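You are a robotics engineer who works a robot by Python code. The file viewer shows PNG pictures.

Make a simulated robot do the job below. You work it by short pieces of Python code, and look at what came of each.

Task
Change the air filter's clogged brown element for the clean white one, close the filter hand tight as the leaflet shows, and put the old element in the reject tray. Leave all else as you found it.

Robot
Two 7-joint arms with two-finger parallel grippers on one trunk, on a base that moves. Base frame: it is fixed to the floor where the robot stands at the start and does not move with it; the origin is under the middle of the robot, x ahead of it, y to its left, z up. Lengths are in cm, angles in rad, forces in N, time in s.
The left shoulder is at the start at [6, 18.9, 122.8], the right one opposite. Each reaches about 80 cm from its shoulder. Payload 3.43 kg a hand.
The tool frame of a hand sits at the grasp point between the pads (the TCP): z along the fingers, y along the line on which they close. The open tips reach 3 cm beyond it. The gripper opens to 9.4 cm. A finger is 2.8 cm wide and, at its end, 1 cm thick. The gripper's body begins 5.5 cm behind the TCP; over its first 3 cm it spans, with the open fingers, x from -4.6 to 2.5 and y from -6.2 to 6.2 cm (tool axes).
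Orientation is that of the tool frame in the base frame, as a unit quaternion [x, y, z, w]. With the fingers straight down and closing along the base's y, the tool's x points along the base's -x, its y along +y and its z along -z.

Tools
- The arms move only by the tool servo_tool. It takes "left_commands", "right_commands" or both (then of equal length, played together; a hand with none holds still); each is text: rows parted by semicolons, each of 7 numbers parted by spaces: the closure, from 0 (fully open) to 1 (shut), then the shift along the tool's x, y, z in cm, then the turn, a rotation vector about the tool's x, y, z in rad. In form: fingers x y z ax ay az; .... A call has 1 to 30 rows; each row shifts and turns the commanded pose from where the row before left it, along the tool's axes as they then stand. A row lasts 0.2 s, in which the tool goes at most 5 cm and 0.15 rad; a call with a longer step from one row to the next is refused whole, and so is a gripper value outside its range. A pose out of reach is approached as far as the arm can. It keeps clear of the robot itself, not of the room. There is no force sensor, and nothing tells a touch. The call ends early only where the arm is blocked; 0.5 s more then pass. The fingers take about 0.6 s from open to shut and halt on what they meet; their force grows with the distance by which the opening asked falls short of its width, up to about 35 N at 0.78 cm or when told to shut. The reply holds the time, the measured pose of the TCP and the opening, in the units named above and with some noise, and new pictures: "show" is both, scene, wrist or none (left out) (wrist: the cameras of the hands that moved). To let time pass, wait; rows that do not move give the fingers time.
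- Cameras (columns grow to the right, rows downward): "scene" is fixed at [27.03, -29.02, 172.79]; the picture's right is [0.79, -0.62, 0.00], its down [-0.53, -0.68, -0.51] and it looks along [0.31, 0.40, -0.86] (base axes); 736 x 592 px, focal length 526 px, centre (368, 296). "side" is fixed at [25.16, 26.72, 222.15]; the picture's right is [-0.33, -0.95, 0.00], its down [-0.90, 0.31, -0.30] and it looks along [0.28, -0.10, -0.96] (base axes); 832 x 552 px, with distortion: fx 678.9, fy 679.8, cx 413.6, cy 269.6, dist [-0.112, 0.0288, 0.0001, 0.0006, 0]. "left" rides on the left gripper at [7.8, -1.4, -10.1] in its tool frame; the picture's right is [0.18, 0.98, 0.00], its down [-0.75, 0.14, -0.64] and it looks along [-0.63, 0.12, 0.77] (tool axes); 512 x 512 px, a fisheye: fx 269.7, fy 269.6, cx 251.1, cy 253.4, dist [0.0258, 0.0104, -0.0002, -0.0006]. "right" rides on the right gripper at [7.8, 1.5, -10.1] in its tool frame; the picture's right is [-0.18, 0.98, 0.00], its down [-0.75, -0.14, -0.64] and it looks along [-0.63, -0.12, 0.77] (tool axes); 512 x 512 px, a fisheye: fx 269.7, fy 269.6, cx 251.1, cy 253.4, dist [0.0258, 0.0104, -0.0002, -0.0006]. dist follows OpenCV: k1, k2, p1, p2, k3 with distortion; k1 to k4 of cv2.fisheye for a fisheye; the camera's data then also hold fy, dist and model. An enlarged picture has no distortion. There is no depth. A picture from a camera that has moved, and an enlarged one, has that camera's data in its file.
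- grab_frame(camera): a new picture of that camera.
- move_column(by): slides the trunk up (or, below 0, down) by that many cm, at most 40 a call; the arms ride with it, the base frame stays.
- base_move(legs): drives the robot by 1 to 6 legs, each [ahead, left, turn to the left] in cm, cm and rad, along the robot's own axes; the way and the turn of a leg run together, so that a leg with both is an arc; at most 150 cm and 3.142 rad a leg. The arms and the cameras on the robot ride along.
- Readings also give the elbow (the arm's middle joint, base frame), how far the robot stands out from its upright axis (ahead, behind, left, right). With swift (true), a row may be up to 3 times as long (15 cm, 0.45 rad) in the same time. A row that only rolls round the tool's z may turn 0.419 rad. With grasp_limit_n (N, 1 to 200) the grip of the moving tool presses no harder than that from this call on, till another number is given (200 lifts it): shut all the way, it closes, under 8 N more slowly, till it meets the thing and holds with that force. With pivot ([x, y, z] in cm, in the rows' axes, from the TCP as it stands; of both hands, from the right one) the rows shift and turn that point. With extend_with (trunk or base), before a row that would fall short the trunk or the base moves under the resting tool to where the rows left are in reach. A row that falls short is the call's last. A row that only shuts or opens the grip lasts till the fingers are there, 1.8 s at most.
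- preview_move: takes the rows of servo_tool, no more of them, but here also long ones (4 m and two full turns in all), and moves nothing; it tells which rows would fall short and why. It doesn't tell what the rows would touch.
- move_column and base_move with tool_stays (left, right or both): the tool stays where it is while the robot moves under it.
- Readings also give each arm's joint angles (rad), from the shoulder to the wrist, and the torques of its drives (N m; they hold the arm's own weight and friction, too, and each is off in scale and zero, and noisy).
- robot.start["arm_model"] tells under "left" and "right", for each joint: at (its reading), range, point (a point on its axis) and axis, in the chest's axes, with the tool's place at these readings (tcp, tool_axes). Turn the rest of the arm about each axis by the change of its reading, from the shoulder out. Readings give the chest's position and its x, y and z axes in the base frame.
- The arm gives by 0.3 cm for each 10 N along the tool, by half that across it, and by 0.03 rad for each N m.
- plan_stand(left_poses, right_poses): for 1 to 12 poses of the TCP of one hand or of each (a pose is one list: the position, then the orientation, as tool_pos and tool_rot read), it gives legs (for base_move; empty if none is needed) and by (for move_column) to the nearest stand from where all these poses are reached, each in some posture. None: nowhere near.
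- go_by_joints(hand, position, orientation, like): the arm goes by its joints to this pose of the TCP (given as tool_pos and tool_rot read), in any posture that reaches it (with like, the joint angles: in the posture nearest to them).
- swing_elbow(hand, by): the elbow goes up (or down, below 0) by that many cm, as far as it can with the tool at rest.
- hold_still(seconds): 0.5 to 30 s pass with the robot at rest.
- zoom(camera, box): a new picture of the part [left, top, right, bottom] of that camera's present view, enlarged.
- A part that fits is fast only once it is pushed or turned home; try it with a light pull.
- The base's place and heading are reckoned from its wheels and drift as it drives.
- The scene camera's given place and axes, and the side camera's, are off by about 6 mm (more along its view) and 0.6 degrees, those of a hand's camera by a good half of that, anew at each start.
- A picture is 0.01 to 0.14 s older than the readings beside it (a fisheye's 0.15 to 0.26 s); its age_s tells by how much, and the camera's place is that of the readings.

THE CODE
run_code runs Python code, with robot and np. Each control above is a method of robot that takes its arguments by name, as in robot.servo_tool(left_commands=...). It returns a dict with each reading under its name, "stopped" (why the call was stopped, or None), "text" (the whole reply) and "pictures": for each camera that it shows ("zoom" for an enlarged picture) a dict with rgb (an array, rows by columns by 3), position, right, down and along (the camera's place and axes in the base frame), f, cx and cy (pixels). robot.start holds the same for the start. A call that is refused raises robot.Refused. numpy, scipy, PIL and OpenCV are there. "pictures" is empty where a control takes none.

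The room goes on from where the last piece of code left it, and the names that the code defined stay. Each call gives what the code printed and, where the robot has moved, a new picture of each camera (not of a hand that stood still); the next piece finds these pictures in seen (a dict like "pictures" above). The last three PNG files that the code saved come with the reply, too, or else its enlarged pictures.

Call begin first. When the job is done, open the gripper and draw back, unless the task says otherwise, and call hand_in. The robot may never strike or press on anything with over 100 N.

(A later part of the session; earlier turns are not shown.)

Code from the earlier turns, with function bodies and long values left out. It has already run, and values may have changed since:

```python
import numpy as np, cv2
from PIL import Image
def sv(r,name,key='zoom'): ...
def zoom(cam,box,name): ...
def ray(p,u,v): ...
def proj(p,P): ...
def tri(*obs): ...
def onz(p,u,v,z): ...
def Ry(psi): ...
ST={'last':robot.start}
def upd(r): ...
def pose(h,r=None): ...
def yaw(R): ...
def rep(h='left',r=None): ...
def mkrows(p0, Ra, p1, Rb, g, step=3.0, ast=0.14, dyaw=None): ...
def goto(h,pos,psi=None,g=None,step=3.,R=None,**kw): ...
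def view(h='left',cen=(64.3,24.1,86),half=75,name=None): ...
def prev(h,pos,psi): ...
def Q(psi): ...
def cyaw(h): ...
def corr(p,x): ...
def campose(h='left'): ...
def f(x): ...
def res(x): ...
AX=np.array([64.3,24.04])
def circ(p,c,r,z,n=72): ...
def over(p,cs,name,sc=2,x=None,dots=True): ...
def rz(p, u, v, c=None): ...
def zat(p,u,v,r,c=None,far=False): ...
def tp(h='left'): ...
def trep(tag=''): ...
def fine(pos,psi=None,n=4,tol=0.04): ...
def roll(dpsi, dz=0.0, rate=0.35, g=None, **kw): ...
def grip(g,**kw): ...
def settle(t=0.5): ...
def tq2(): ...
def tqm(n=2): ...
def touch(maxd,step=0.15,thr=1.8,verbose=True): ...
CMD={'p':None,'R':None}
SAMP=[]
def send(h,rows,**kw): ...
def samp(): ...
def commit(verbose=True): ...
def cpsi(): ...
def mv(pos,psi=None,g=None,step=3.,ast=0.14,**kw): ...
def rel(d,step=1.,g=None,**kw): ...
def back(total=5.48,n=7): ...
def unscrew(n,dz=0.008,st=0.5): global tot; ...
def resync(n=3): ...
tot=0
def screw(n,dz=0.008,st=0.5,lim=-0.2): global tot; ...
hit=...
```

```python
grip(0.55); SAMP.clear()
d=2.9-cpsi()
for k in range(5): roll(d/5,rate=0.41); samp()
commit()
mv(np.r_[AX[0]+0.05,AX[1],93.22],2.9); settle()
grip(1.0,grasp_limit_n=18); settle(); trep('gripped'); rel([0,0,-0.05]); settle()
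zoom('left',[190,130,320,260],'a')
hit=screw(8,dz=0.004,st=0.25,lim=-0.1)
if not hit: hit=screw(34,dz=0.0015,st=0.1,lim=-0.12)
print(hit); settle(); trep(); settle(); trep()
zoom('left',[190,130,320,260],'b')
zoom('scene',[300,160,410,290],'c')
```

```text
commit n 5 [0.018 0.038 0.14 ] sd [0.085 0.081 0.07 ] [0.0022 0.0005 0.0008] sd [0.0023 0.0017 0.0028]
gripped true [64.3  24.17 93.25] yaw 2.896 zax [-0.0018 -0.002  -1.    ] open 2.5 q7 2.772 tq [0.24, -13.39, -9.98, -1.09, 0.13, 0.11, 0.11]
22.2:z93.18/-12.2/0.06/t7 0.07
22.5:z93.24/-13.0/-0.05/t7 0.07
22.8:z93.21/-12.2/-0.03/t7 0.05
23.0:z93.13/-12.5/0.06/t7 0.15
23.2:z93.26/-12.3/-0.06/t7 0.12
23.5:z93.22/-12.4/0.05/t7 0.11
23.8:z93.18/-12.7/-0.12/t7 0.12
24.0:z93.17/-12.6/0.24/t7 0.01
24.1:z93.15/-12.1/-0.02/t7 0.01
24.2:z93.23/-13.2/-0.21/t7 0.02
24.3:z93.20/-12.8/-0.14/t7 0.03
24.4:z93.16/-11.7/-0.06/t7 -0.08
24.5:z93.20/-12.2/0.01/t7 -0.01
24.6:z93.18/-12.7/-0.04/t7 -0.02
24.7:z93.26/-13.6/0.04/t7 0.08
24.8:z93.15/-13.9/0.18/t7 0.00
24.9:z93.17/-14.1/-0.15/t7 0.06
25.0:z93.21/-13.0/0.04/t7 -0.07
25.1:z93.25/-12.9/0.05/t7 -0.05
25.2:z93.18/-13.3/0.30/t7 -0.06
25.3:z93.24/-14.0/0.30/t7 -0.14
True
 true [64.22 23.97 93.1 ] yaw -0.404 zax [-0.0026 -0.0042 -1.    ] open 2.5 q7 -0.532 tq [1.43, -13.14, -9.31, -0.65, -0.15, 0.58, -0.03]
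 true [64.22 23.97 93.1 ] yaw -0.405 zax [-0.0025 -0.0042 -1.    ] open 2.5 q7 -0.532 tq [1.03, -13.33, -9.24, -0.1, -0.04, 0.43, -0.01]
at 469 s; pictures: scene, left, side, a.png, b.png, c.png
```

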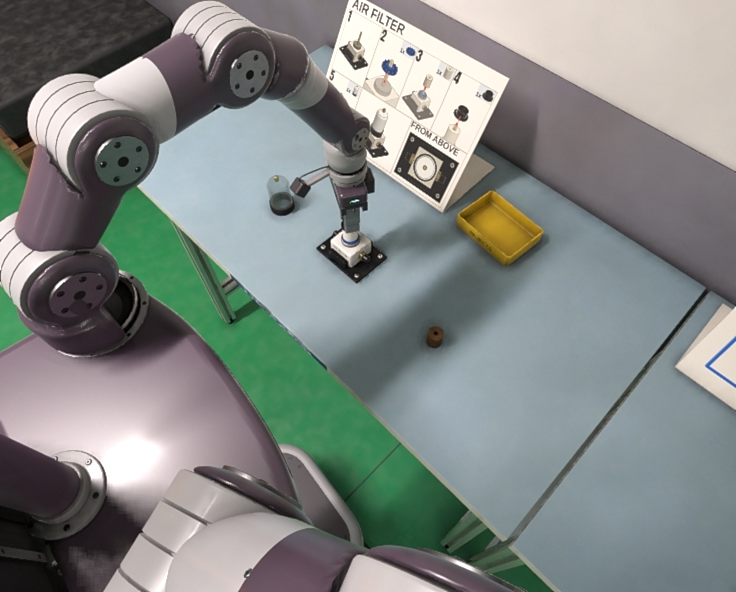

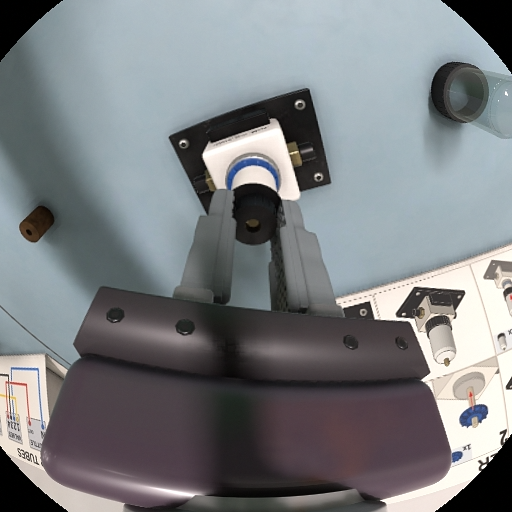

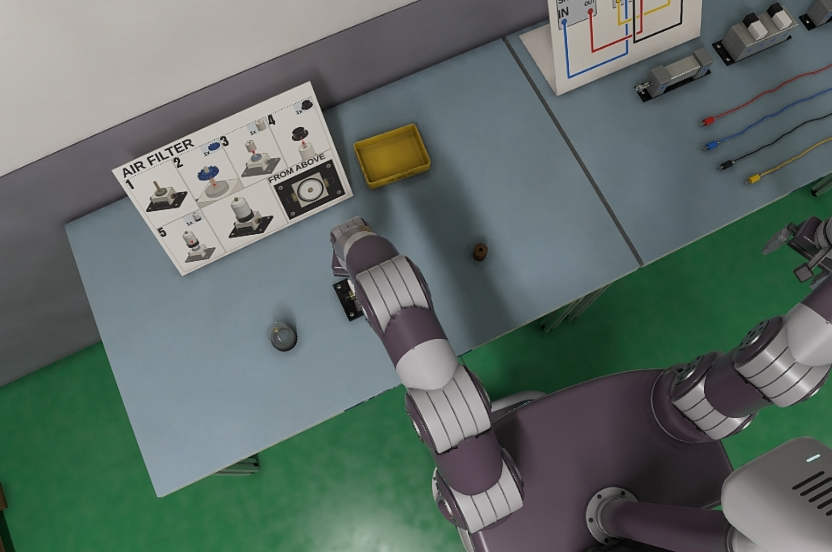

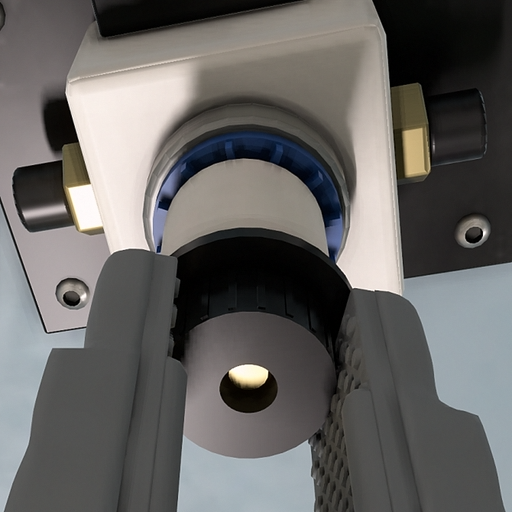

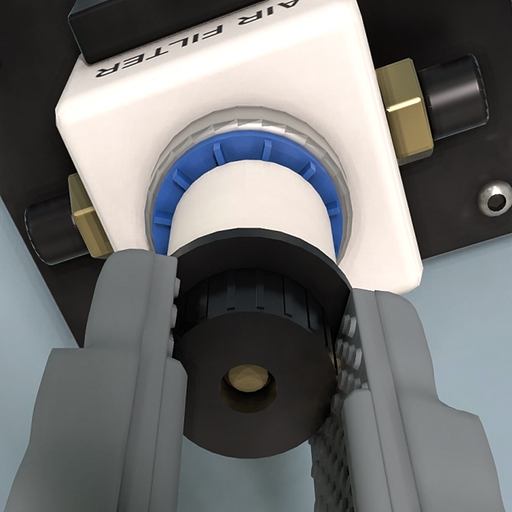

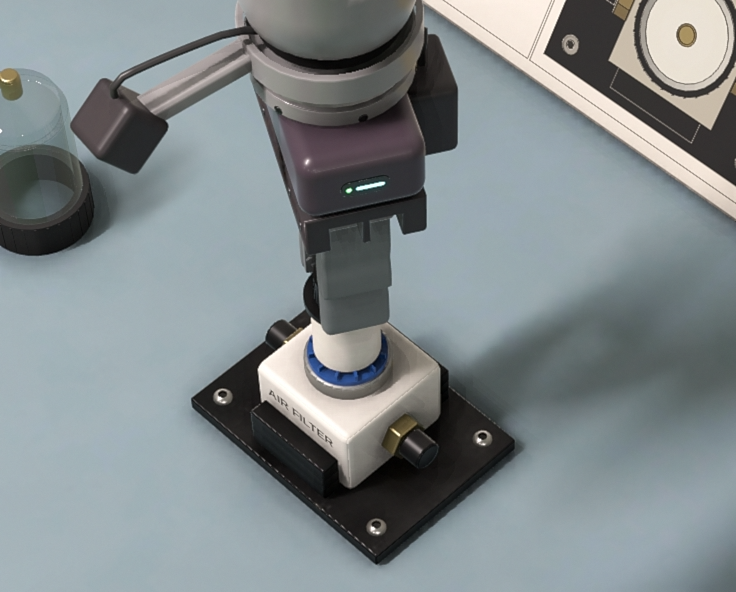

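```python
ims=[]
for k in range(14):
    roll(-0.05,0,rate=0.05); tot+=0.05; t=[ST['last']['left_joint torques'][6]]
    for j in range(2): settle(); t.append(ST['last']['left_joint torques'][6])
    q=ST['last']['left_joint angles']
    print('%.2f'%tot,t,'mean %.2f'%np.mean(t),'q7+q1 %.3f'%(q[6]+q[0]),ST['last']['left_opening'])
    if k%3==0: ims.append(zoom('left',[225,185,285,245],'t')['rgb'])
    if np.mean(t)<-0.24: break
ims.append(zoom('left',[225,185,285,245],'t')['rgb'])
Image.fromarray((255*(np.hstack([cv2.resize(i,(320,320)) for i in ims])/255.)**0.5).astype(np.uint8)).save('m.png')
```

```text
25.35 [-0.13, 0.03, 0.08] mean -0.01 q7+q1 -0.456 2.5
25.40 [-0.15, 0.1, 0.14] mean 0.03 q7+q1 -0.497 2.5
25.45 [-0.09, 0.09, 0.07] mean 0.02 q7+q1 -0.548 2.5
25.50 [-0.17, -0.03, 0.02] mean -0.06 q7+q1 -0.610 2.5
25.55 [-0.11, -0.11, 0.05] mean -0.06 q7+q1 -0.649 2.5
25.60 [-0.13, -0.09, -0.07] mean -0.10 q7+q1 -0.704 2.5
25.65 [-0.2, -0.07, -0.05] mean -0.11 q7+q1 -0.749 2.5
25.70 [-0.15, -0.01, -0.02] mean -0.06 q7+q1 -0.797 2.5
25.75 [-0.06, -0.06, 0.08] mean -0.01 q7+q1 -0.855 2.48
25.80 [-0.12, -0.01, 0.0] mean -0.04 q7+q1 -0.903 2.48
25.85 [-0.16, 0.0, 0.15] mean -0.00 q7+q1 -0.951 2.51
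25.90 [-0.08, -0.05, 0.01] mean -0.04 q7+q1 -1.004 2.47
25.95 [-0.05, -0.05, 0.06] mean -0.01 q7+q1 -1.055 2.47
26.00 [-0.07, 0.05, -0.08] mean -0.03 q7+q1 -1.095 2.47
at 490 s; pictures: scene, left, side, t.png, m.png
```

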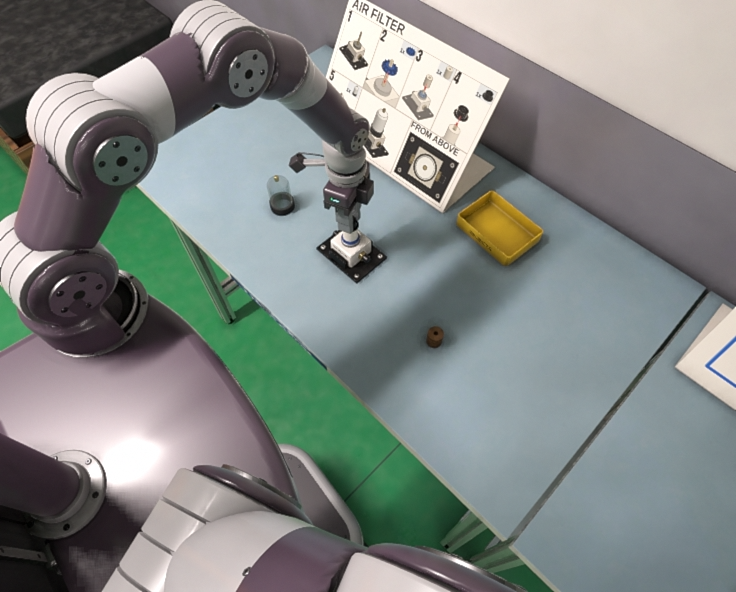

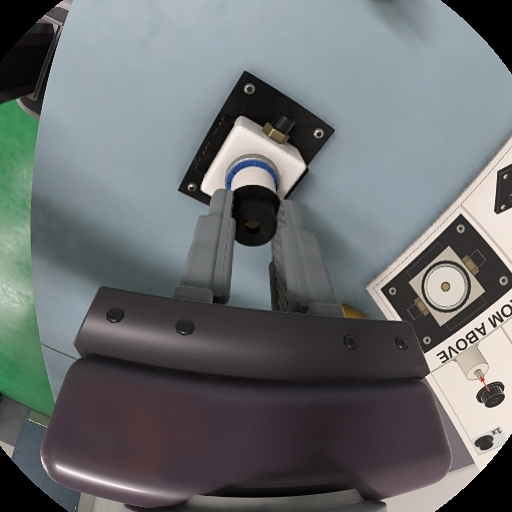

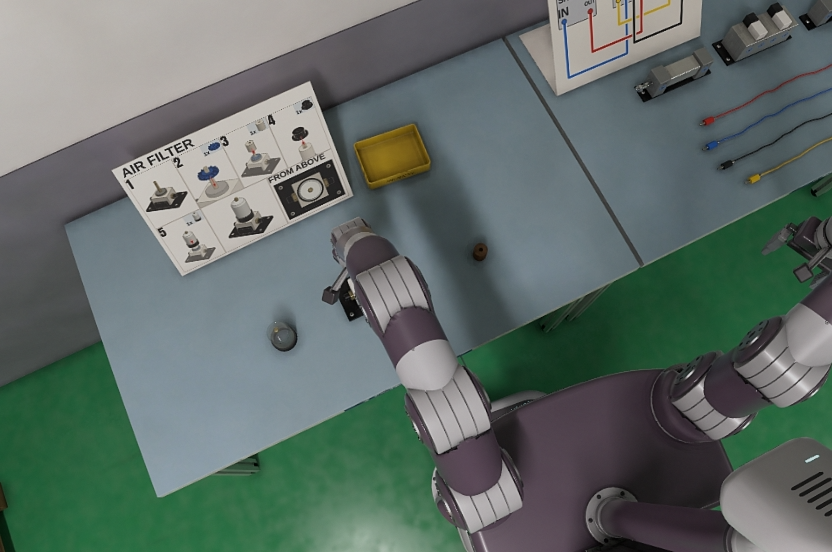

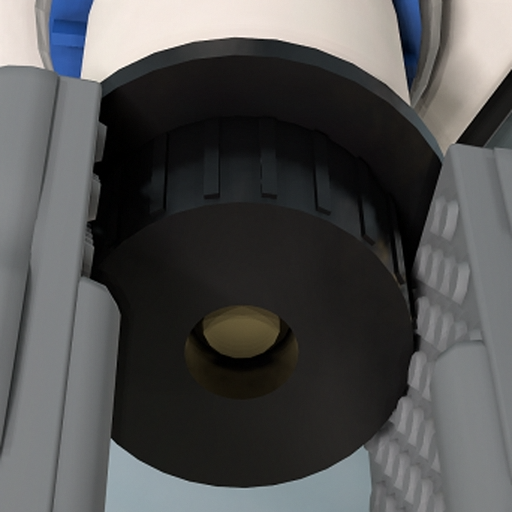

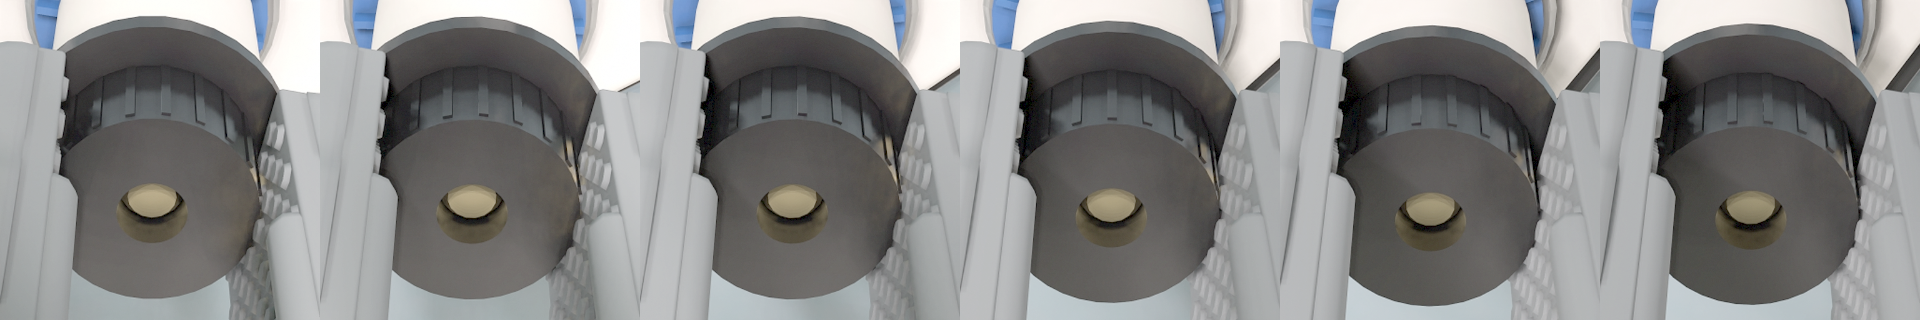

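```python
grip(0.5); rel([0,0,4],step=1.5)
mv([64.3,15.5,97],1.57,g=0.2); settle(); trep(); n3=view(cen=(64.3,24.04,87),half=60,name='a')
zoom('scene',[300,190,400,290],'c')
mv([64.3,20,101],0.397); mv([60.12,43.93,100],0.397); resync(3); mv([60.12,43.93,85.15],0.397,step=1.5); settle(); trep()
zoom('left',[190,120,320,250],'b')
```

```text
true [64.12 15.43 96.89] yaw 1.565 zax [ 0.005   0.0019 -1.    ] open 7.54 q7 1.641 tq [0.4, -12.9, -9.49, -1.0, 0.14, 0.22, 0.04]
commit n 4 [ 0.01  -0.101 -0.173] sd [0.086 0.028 0.049] [-0.0034  0.0011 -0.0031] sd [0.0006 0.002  0.0013]
 true [60.21 43.95 84.98] yaw 0.395 zax [-0.0013  0.0011 -1.    ] open 7.54 q7 -0.162 tq [0.3, -14.92, -9.39, -0.29, 0.15, 0.19, 0.1]
at 507 s; pictures: scene, left, side, a.png, c.png, b.png
```

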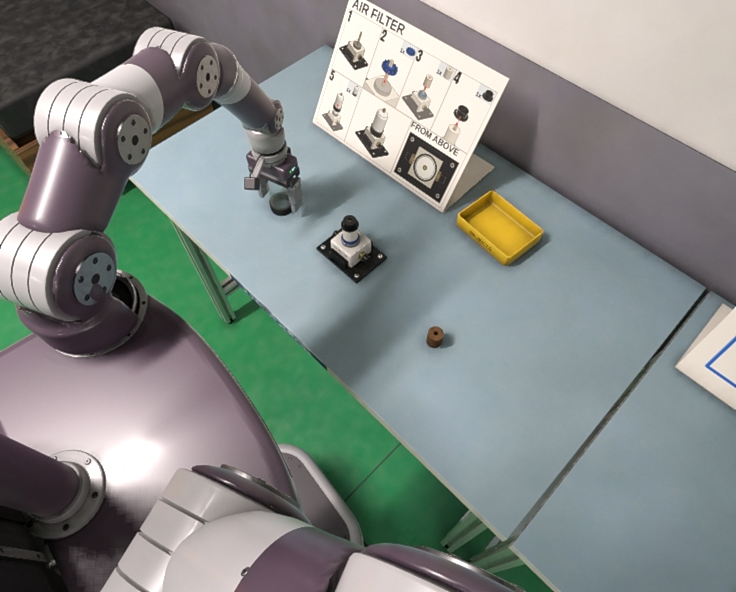

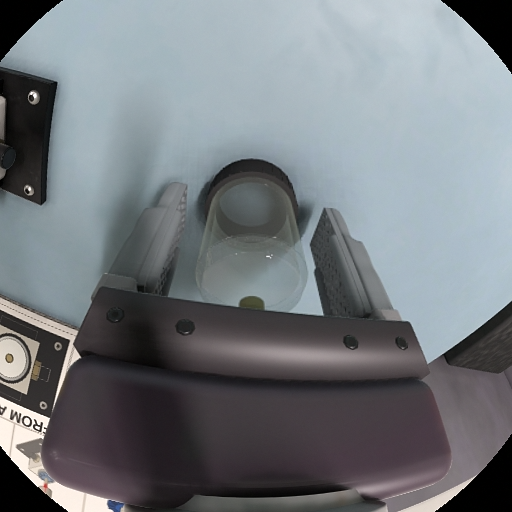

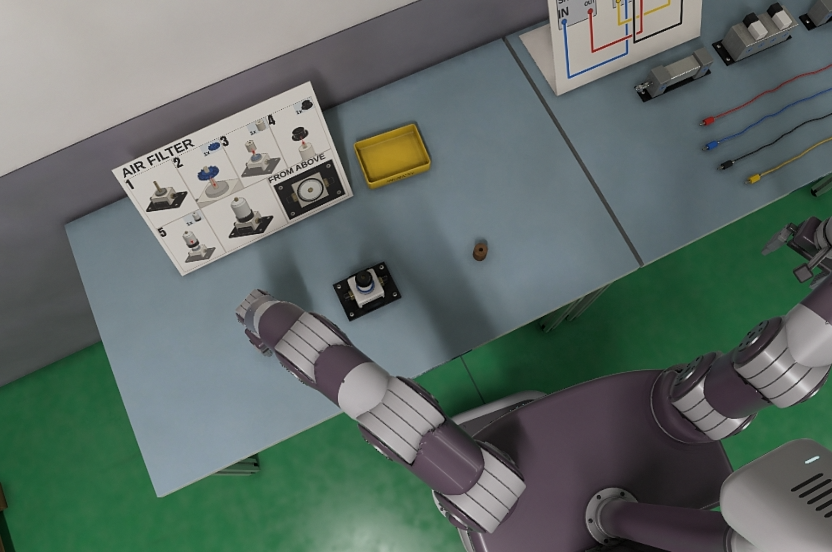

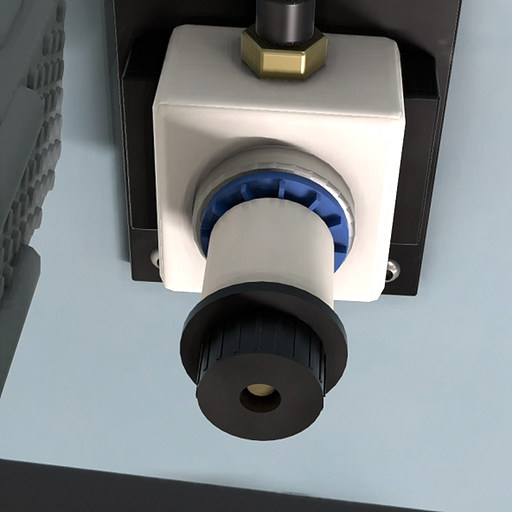

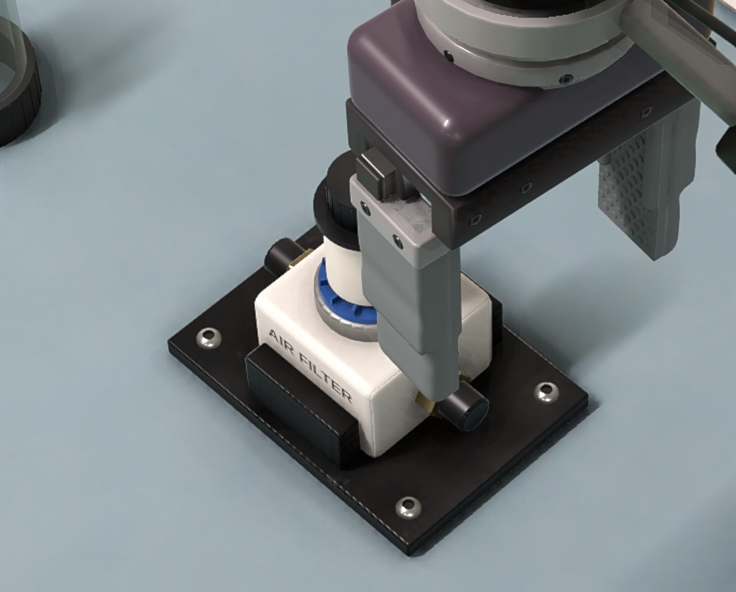

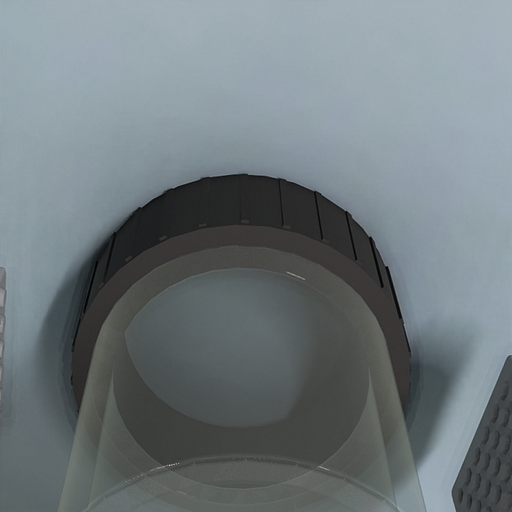

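```python
send('left',[[0.2,0,-0.06,-0.13,0,0,0]]); grip(1.0,grasp_limit_n=200); settle(); trep('gripped')
zoom('left',[190,120,320,250],'a')
rel([0,0,3],step=1); mv([60.12,43.93,100.5],0.397); mv(np.r_[AX,100.5],0.397)
SAMP.clear()
for k in range(6): roll(2.5/6,rate=0.41); samp()
commit()
mv(np.r_[AX,97.8],2.9,step=1); settle(); trep()
zoom('left',[190,100,320,230],'b')
zoom('scene',[300,160,410,290],'c')
```

```text
gripped true [60.22 43.84 85.22] yaw 0.395 zax [-0.0026  0.002  -1.    ] open 4.73 q7 -0.161 tq [0.53, -14.95, -9.15, -0.92, 0.14, 0.18, 0.08]
commit n 6 [-0.003  0.087 -0.012] sd [0.127 0.06  0.058] [0.0021 0.0002 0.0015] sd [0.0017 0.002  0.0022]
 true [64.36 24.07 97.74] yaw 2.898 zax [ 2.0e-04 -1.3e-03 -1.0e+00] open 4.73 q7 2.775 tq [0.4, -13.12, -9.98, -1.18, 0.17, 0.15, 0.08]
at 521 s; pictures: scene, left, side, a.png, b.png, c.png
```

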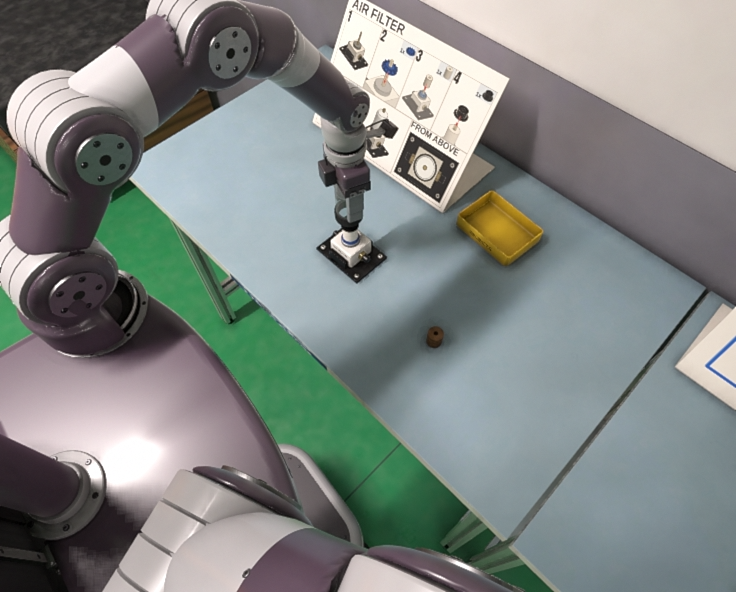

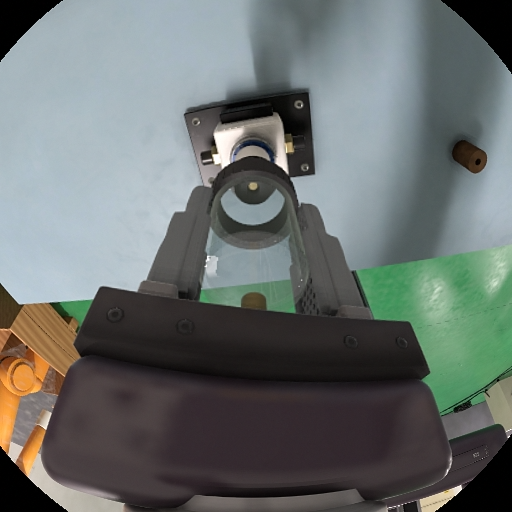

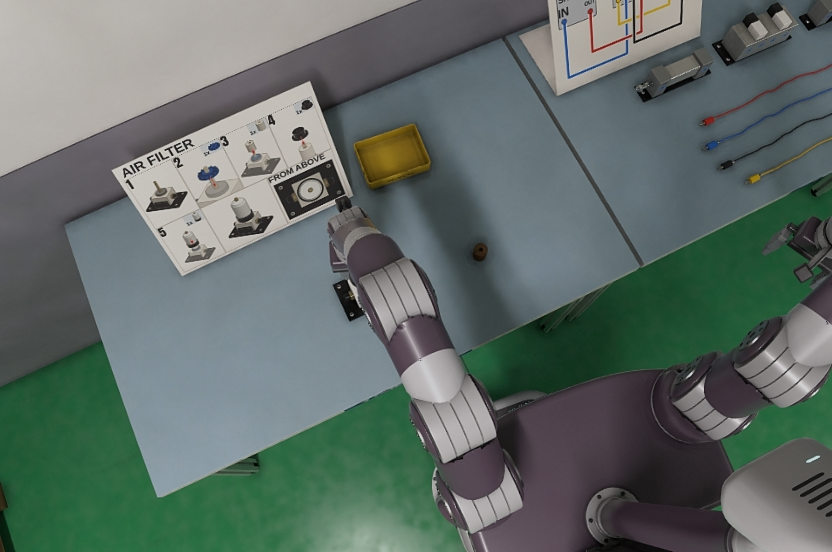

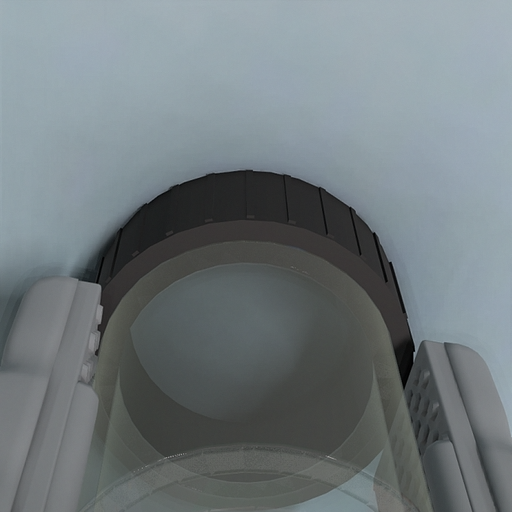

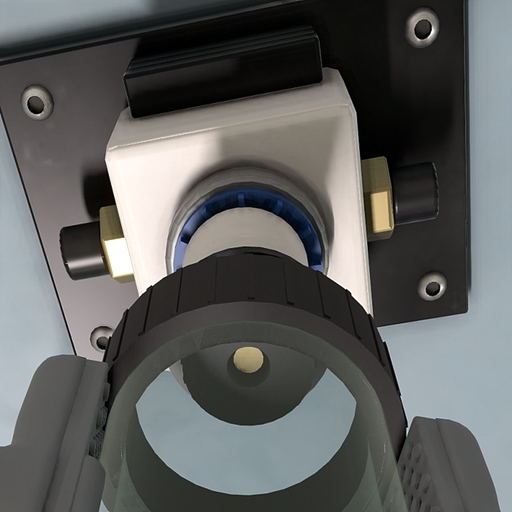

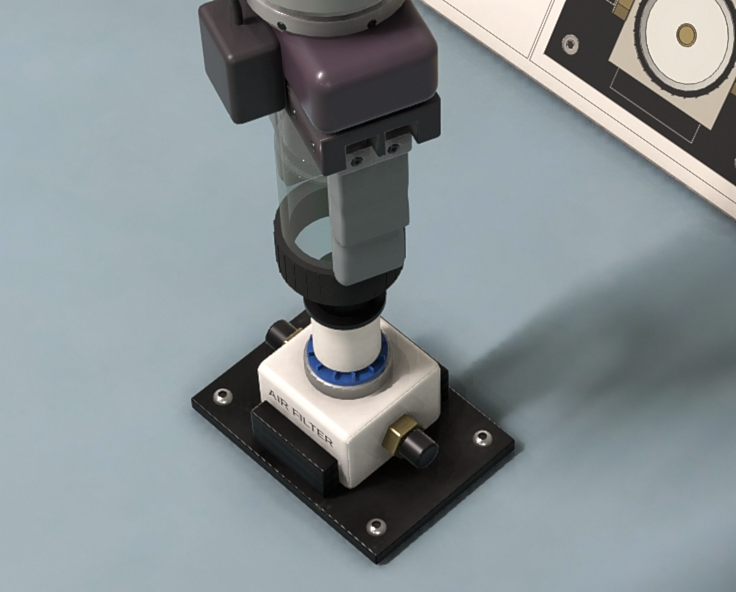

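```python
hit,d=touch(6.0,step=0.6,thr=2.0); print(hit,d)
if not hit: print(touch(1.6,step=0.12,thr=1.8))
settle(); trep(); print(CMD['p'])
zoom('left',[190,120,320,250],'b')
zoom('scene',[300,160,410,290],'c')
```

```text
d 0.60 [64.4  24.01 97.33] f 0.01
  d 1.20 [64.4  23.96 96.65] f -0.01
  d 1.80 [64.38 24.02 95.92] f -0.08
  d 2.40 [64.39 24.12 95.31] f -0.01
  d 3.00 [64.41 24.06 94.89] f 0.42
  d 3.60 [64.17 24.09 94.27] f -0.05
  d 4.20 [64.3  24.06 93.56] f 0.22
  d 4.80 [64.44 24.07 92.79] f -0.03
  d 5.40 [64.38 24.06 92.32] f -0.18
  d 6.00 [64.3  24.18 91.67] f 0.15
False 5.999999999999999
  d 0.12 [64.24 24.15 91.6 ] f 0.17
  d 0.24 [64.35 24.16 91.47] f -0.02
  d 0.36 [64.41 24.03 91.48] f -0.09
  d 0.48 [64.38 24.04 91.27] f -0.21
  d 0.60 [64.38 24.04 91.29] f 0.03
  d 0.72 [64.5  24.08 90.92] f -0.50
  d 0.84 [64.41 24.03 90.96] f -1.20
  d 0.96 [64.41 24.03 90.96] f 0.37
  d 1.08 [64.41 24.03 90.96] f 1.58
  d 1.20 [64.4  24.03 90.96] f 2.81
(True, 1.2000000000000002)
 true [64.4  24.04 90.96] yaw 2.898 zax [ 0.0015 -0.0024 -1.    ] open 4.73 q7 2.773 tq [1.18, -10.94, -7.29, -0.14, -0.02, -0.16, 0.11]
[64.3  24.04 90.6 ]
at 535 s; pictures: scene, left, side, b.png, c.png
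```

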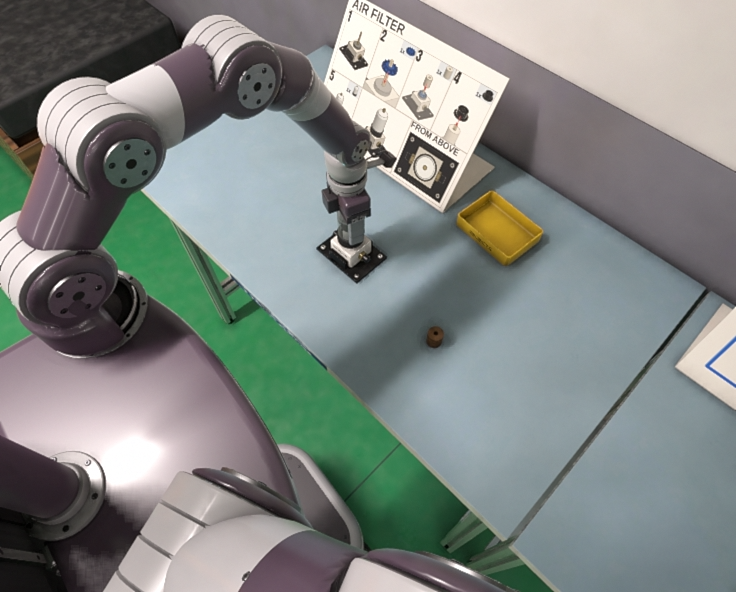

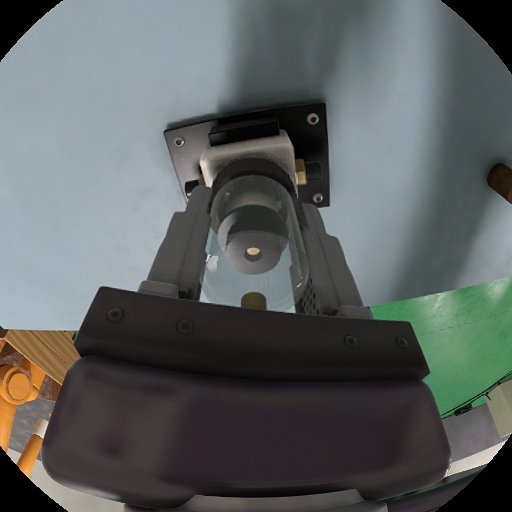

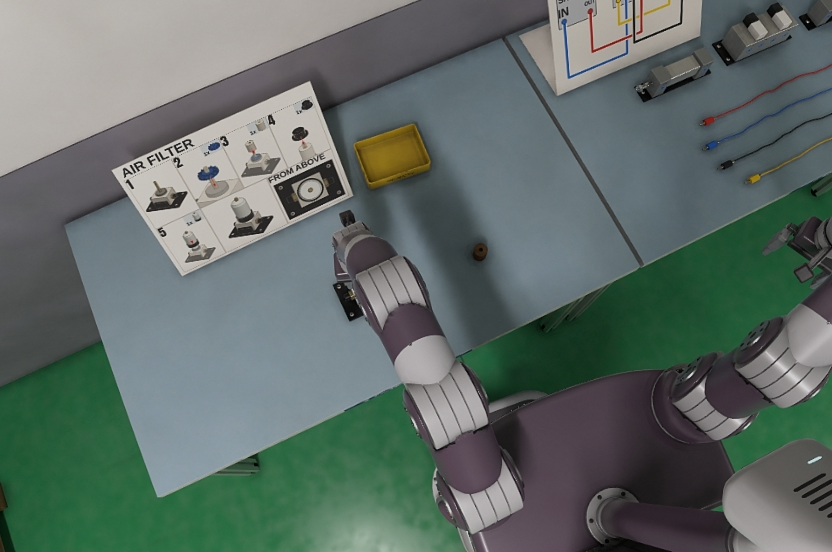

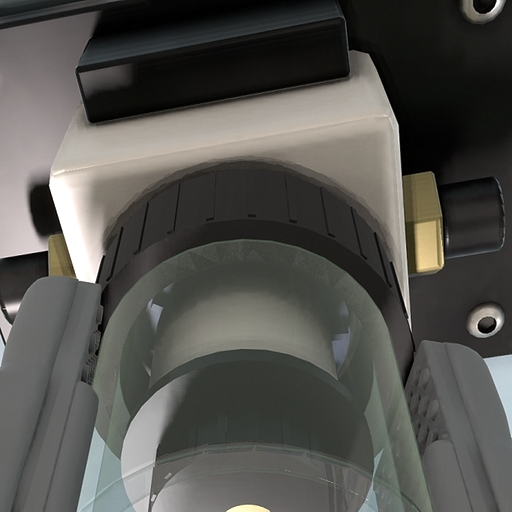

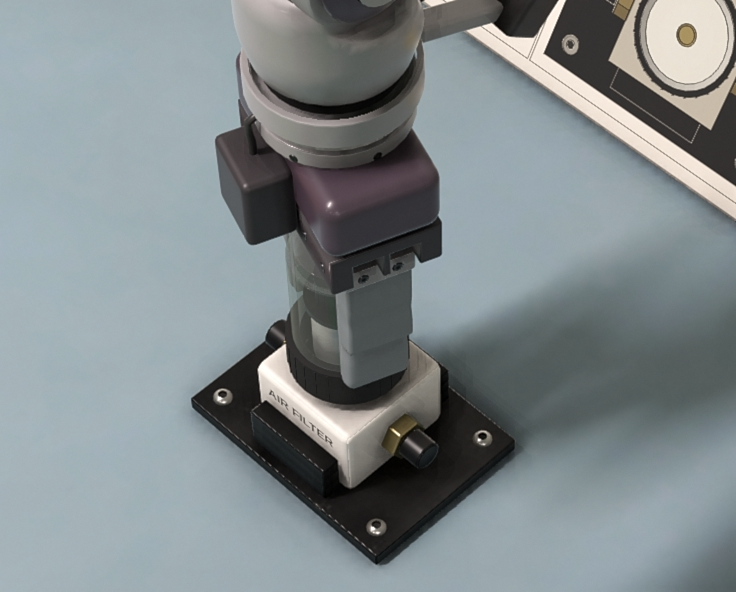

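```python
tot=0
print(screw(11,dz=0.015,lim=-0.25)); settle(); trep()
rel([0,0,0.55]); settle(); trep('pull'); rel([0,0,-0.33]); settle(); trep(); print(CMD['p'])
zoom('left',[190,120,320,250],'b')
zoom('scene',[300,160,410,290],'c')
```

```text
0.5:z90.80/-10.7/-0.08/t7 -0.03
1.0:z90.85/-11.6/-0.01/t7 0.08
1.5:z90.81/-11.7/-0.52/t7 0.03
2.0:z90.86/-12.5/-0.70/t7 0.07
2.5:z90.79/-11.7/-0.51/t7 0.03
3.0:z90.77/-11.1/-0.18/t7 -0.06
3.5:z90.81/-11.5/-0.52/t7 -0.01
4.0:z90.77/-11.8/-0.51/t7 0.05
4.5:z90.78/-10.7/-0.31/t7 0.02
5.0:z90.63/-10.5/0.12/t7 0.09
5.5:z90.69/-9.8/0.04/t7 0.02
False
 true [64.44 24.12 90.69] yaw -2.598 zax [ 1.6e-03  4.0e-04 -1.0e+00] open 4.72 q7 -2.721 tq [-0.68, -10.34, -7.0, 0.41, 0.31, -0.08, 0.08]
pull true [64.44 24.12 90.69] yaw -2.598 zax [ 2.1e-03  1.0e-04 -1.0e+00] open 4.72 q7 -2.721 tq [0.37, -15.28, -9.67, -0.08, 0.07, 0.96, 0.01]
 true [64.44 24.12 90.69] yaw -2.598 zax [ 2.1e-03  2.0e-04 -1.0e+00] open 4.72 q7 -2.721 tq [-0.73, -12.41, -7.57, 0.45, 0.2, 0.54, 0.09]
[64.3   24.04  90.655]
at 547 s; pictures: scene, left, side, b.png, c.png
```

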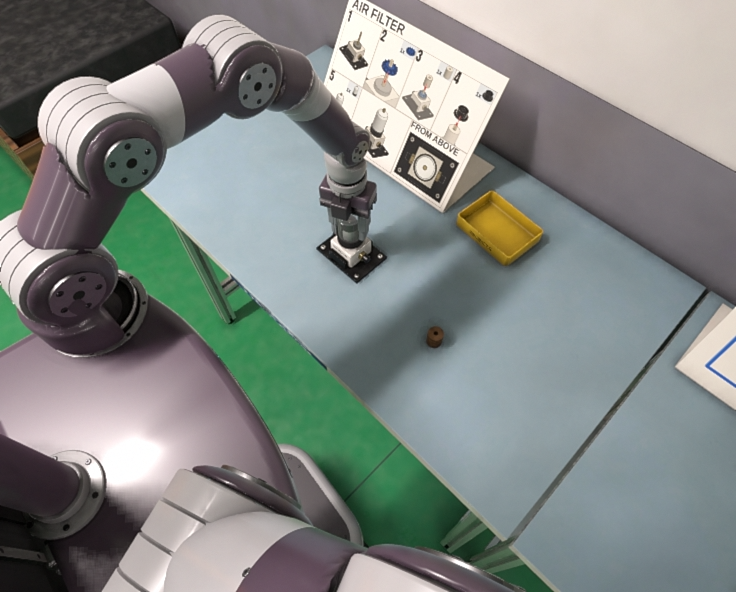

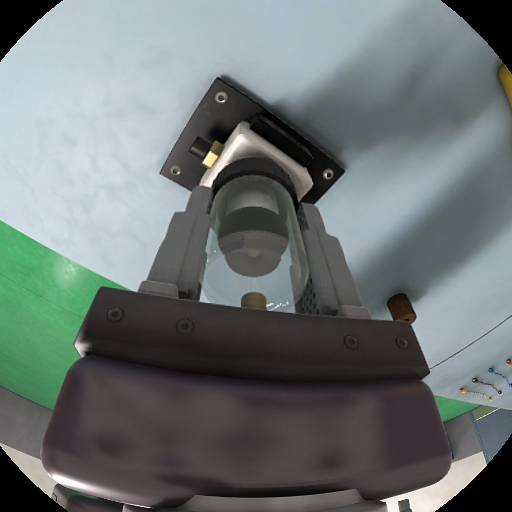

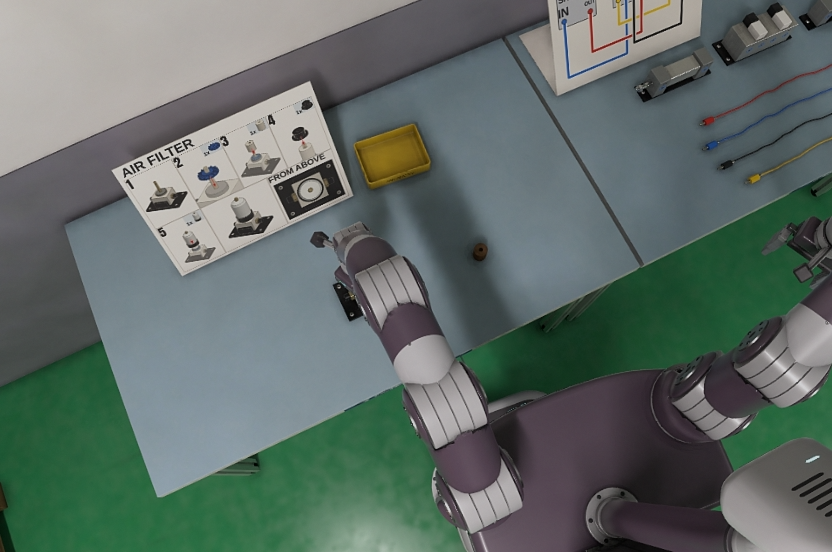

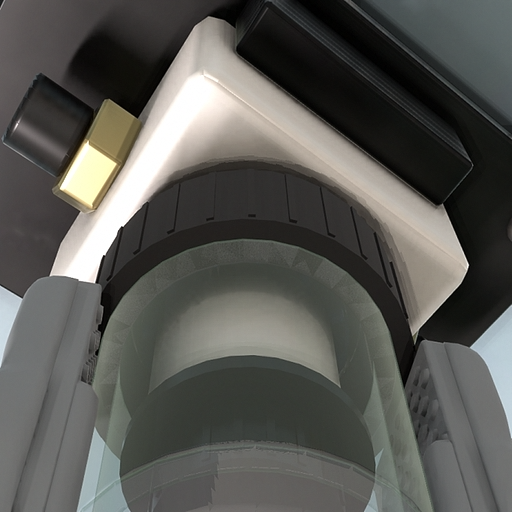

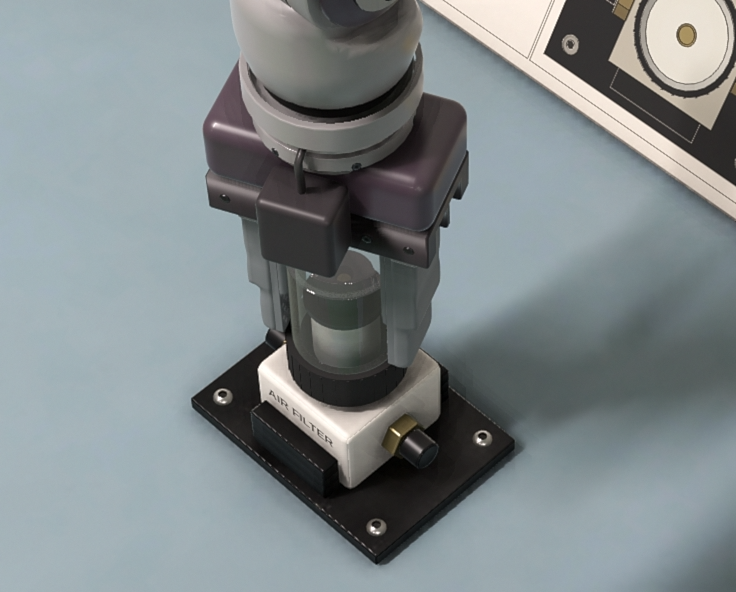

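```python
def regrip_bowl():
    zc=90.85-tot/(2*np.pi)*0.2
    grip(0.25); SAMP.clear()
    d=2.9-cpsi()
    for k in range(5): roll(d/5,rate=0.41); samp()
    commit()
    mv(np.r_[AX[0]+0.02,AX[1],zc],2.9); settle()
    grip(1.0); settle(); trep('gripped'); rel([0,0,-0.06])
for it in range(2):
    regrip_bowl()
    hit=screw(11,dz=0.015,lim=-0.2)
    if hit: break
print(hit); settle(); trep()
zoom('left',[190,120,320,250],'b')
zoom('scene',[300,160,410,290],'c')
```

```text
commit n 5 [ 0.005 -0.039 -0.073] sd [0.101 0.051 0.066] [-0.001   0.0015  0.0051] sd [0.0019 0.0023 0.002 ]
gripped true [64.41 23.94 90.61] yaw 2.897 zax [ 2.e-04  3.e-03 -1.e+00] open 4.73 q7 2.782 tq [0.57, -13.7, -9.28, -0.61, 0.1, 0.16, 0.1]
6.0:z90.72/-12.7/0.46/t7 0.07
6.5:z90.52/-12.6/0.54/t7 0.05
7.0:z90.62/-13.3/-0.16/t7 0.04
7.5:z90.55/-12.9/-0.18/t7 0.01
8.0:z90.51/-13.1/-0.21/t7 0.02
8.5:z90.55/-12.6/-0.26/t7 0.03
9.0:z90.42/-13.0/-0.16/t7 0.06
9.5:z90.48/-13.2/-0.47/t7 0.10
10.0:z90.46/-13.5/-0.38/t7 0.08
10.5:z90.38/-13.4/-0.07/t7 0.10
11.0:z90.35/-13.1/-0.05/t7 0.12
commit n 5 [ 0.068  0.057 -0.073] sd [0.053 0.028 0.076] [-0.0011 -0.0022  0.0036] sd [0.002  0.0016 0.0017]
gripped true [64.28 24.04 90.55] yaw 2.898 zax [ 1.e-04 -2.e-04 -1.e+00] open 4.69 q7 2.777 tq [0.9, -14.01, -9.98, -0.92, 0.19, 0.0, 0.04]
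11.5:z90.59/-12.8/0.05/t7 0.05
12.0:z90.47/-12.3/0.08/t7 0.16
12.5:z90.45/-11.9/0.48/t7 0.03
13.0:z90.47/-12.6/0.24/t7 0.16
13.5:z90.47/-12.2/0.20/t7 0.13
14.0:z90.38/-12.3/0.58/t7 0.03
14.5:z90.37/-12.2/0.51/t7 0.02
15.0:z90.42/-13.7/0.35/t7 0.05
15.5:z90.30/-12.8/0.28/t7 0.11
16.0:z90.37/-13.2/0.04/t7 0.01
16.5:z90.40/-12.6/-0.04/t7 0.00
False
 true [64.27 24.07 90.4 ] yaw -2.602 zax [-1.e-03 -3.e-04 -1.e+00] open 4.69 q7 -2.726 tq [1.05, -13.22, -9.48, -0.92, -0.1, -0.25, 0.03]
at 583 s; pictures: scene, left, side, b.png, c.png
```

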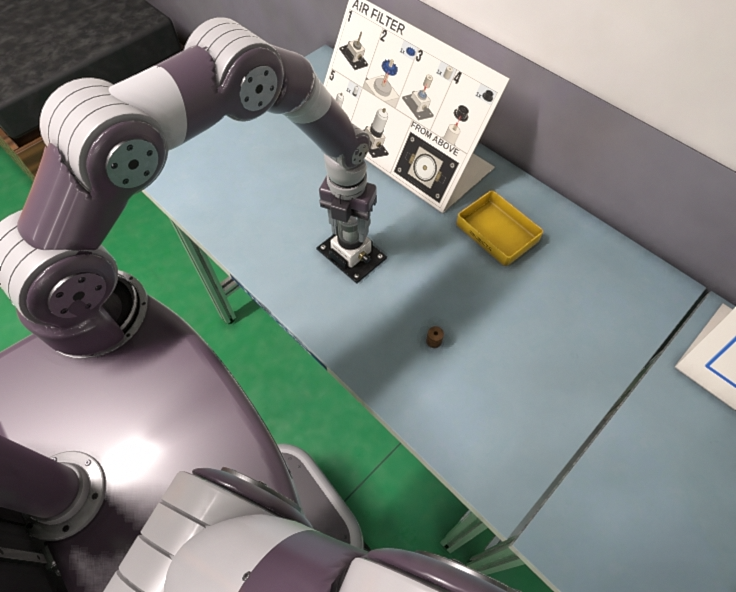

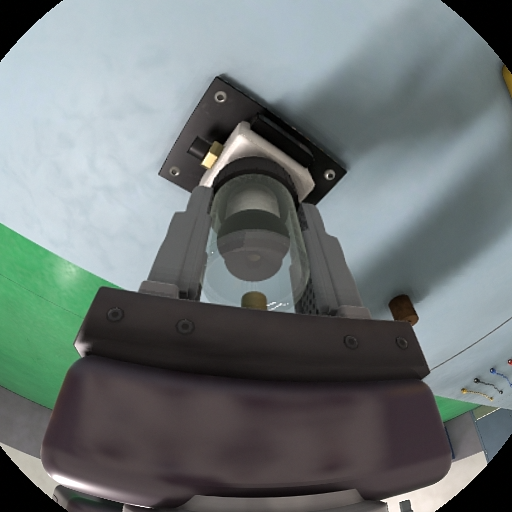

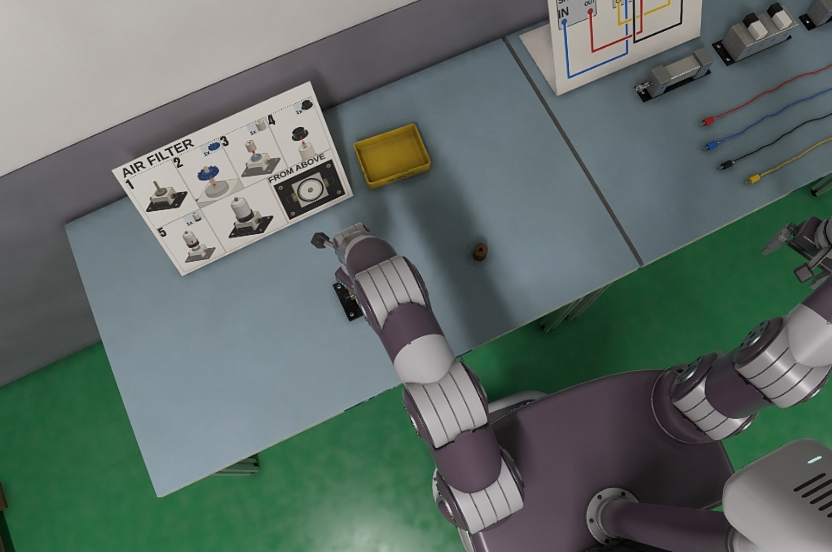

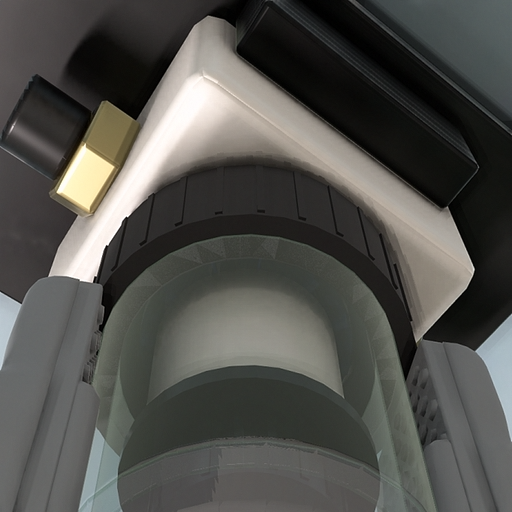

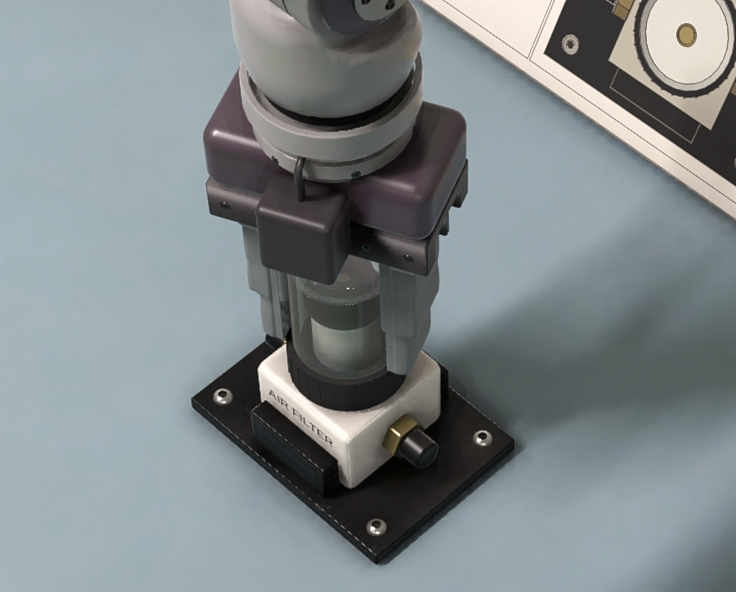

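```python
regrip_bowl(); settle(); zoom('left',[190,120,320,250],'a')
hit=screw(6,dz=0.007,st=0.25,lim=-0.2)
if not hit: hit=screw(40,dz=0.002,st=0.08,lim=-0.42)
print(hit); settle(); trep(); settle(); trep()
zoom('left',[190,120,320,250],'b')
zoom('scene',[300,160,410,290],'c')
```

```text
commit n 5 [-0.08  -0.015  0.035] sd [0.102 0.065 0.052] [0.0001 0.0014 0.002 ] sd [0.0017 0.0011 0.0016]
gripped true [64.24 23.97 90.29] yaw 2.899 zax [ 0.0033  0.004  -1.    ] open 4.75 q7 2.786 tq [0.11, -12.55, -9.07, -0.68, 0.2, 0.05, 0.1]
16.8:z90.34/-12.9/0.17/t7 0.22
17.0:z90.24/-13.2/-0.02/t7 0.02
17.2:z90.27/-13.0/-0.33/t7 -0.02
17.5:z90.32/-11.9/0.53/t7 0.08
17.8:z90.35/-12.7/-0.01/t7 0.02
18.0:z90.35/-12.2/0.07/t7 0.11
18.1:z90.26/-12.6/0.14/t7 0.07
18.2:z90.30/-13.0/0.08/t7 0.01
18.2:z90.30/-12.5/0.14/t7 0.06
18.3:z90.24/-12.2/0.12/t7 0.07
18.4:z90.25/-12.9/0.04/t7 -0.04
18.5:z90.14/-12.9/-0.38/t7 -0.09
18.6:z90.20/-12.4/-0.31/t7 -0.15
18.6:z90.15/-13.6/-0.39/t7 -0.19
18.7:z90.34/-13.9/-0.17/t7 -0.18
18.8:z90.19/-12.1/-0.07/t7 -0.23
18.9:z90.16/-12.2/-0.01/t7 -0.92
True
 true [64.28 24.   90.29] yaw 0.536 zax [ 6.0e-04 -1.1e-03 -1.0e+00] open 4.72 q7 0.417 tq [-0.59, -12.69, -8.51, -0.27, -0.41, 0.08, -0.63]
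 true [64.28 23.99 90.29] yaw 0.535 zax [ 6.0e-04 -1.2e-03 -1.0e+00] open 4.75 q7 0.417 tq [-0.56, -12.84, -8.62, -0.67, -0.44, 0.12, -0.53]
at 603 s; pictures: scene, left, side, a.png, b.png, c.png
```

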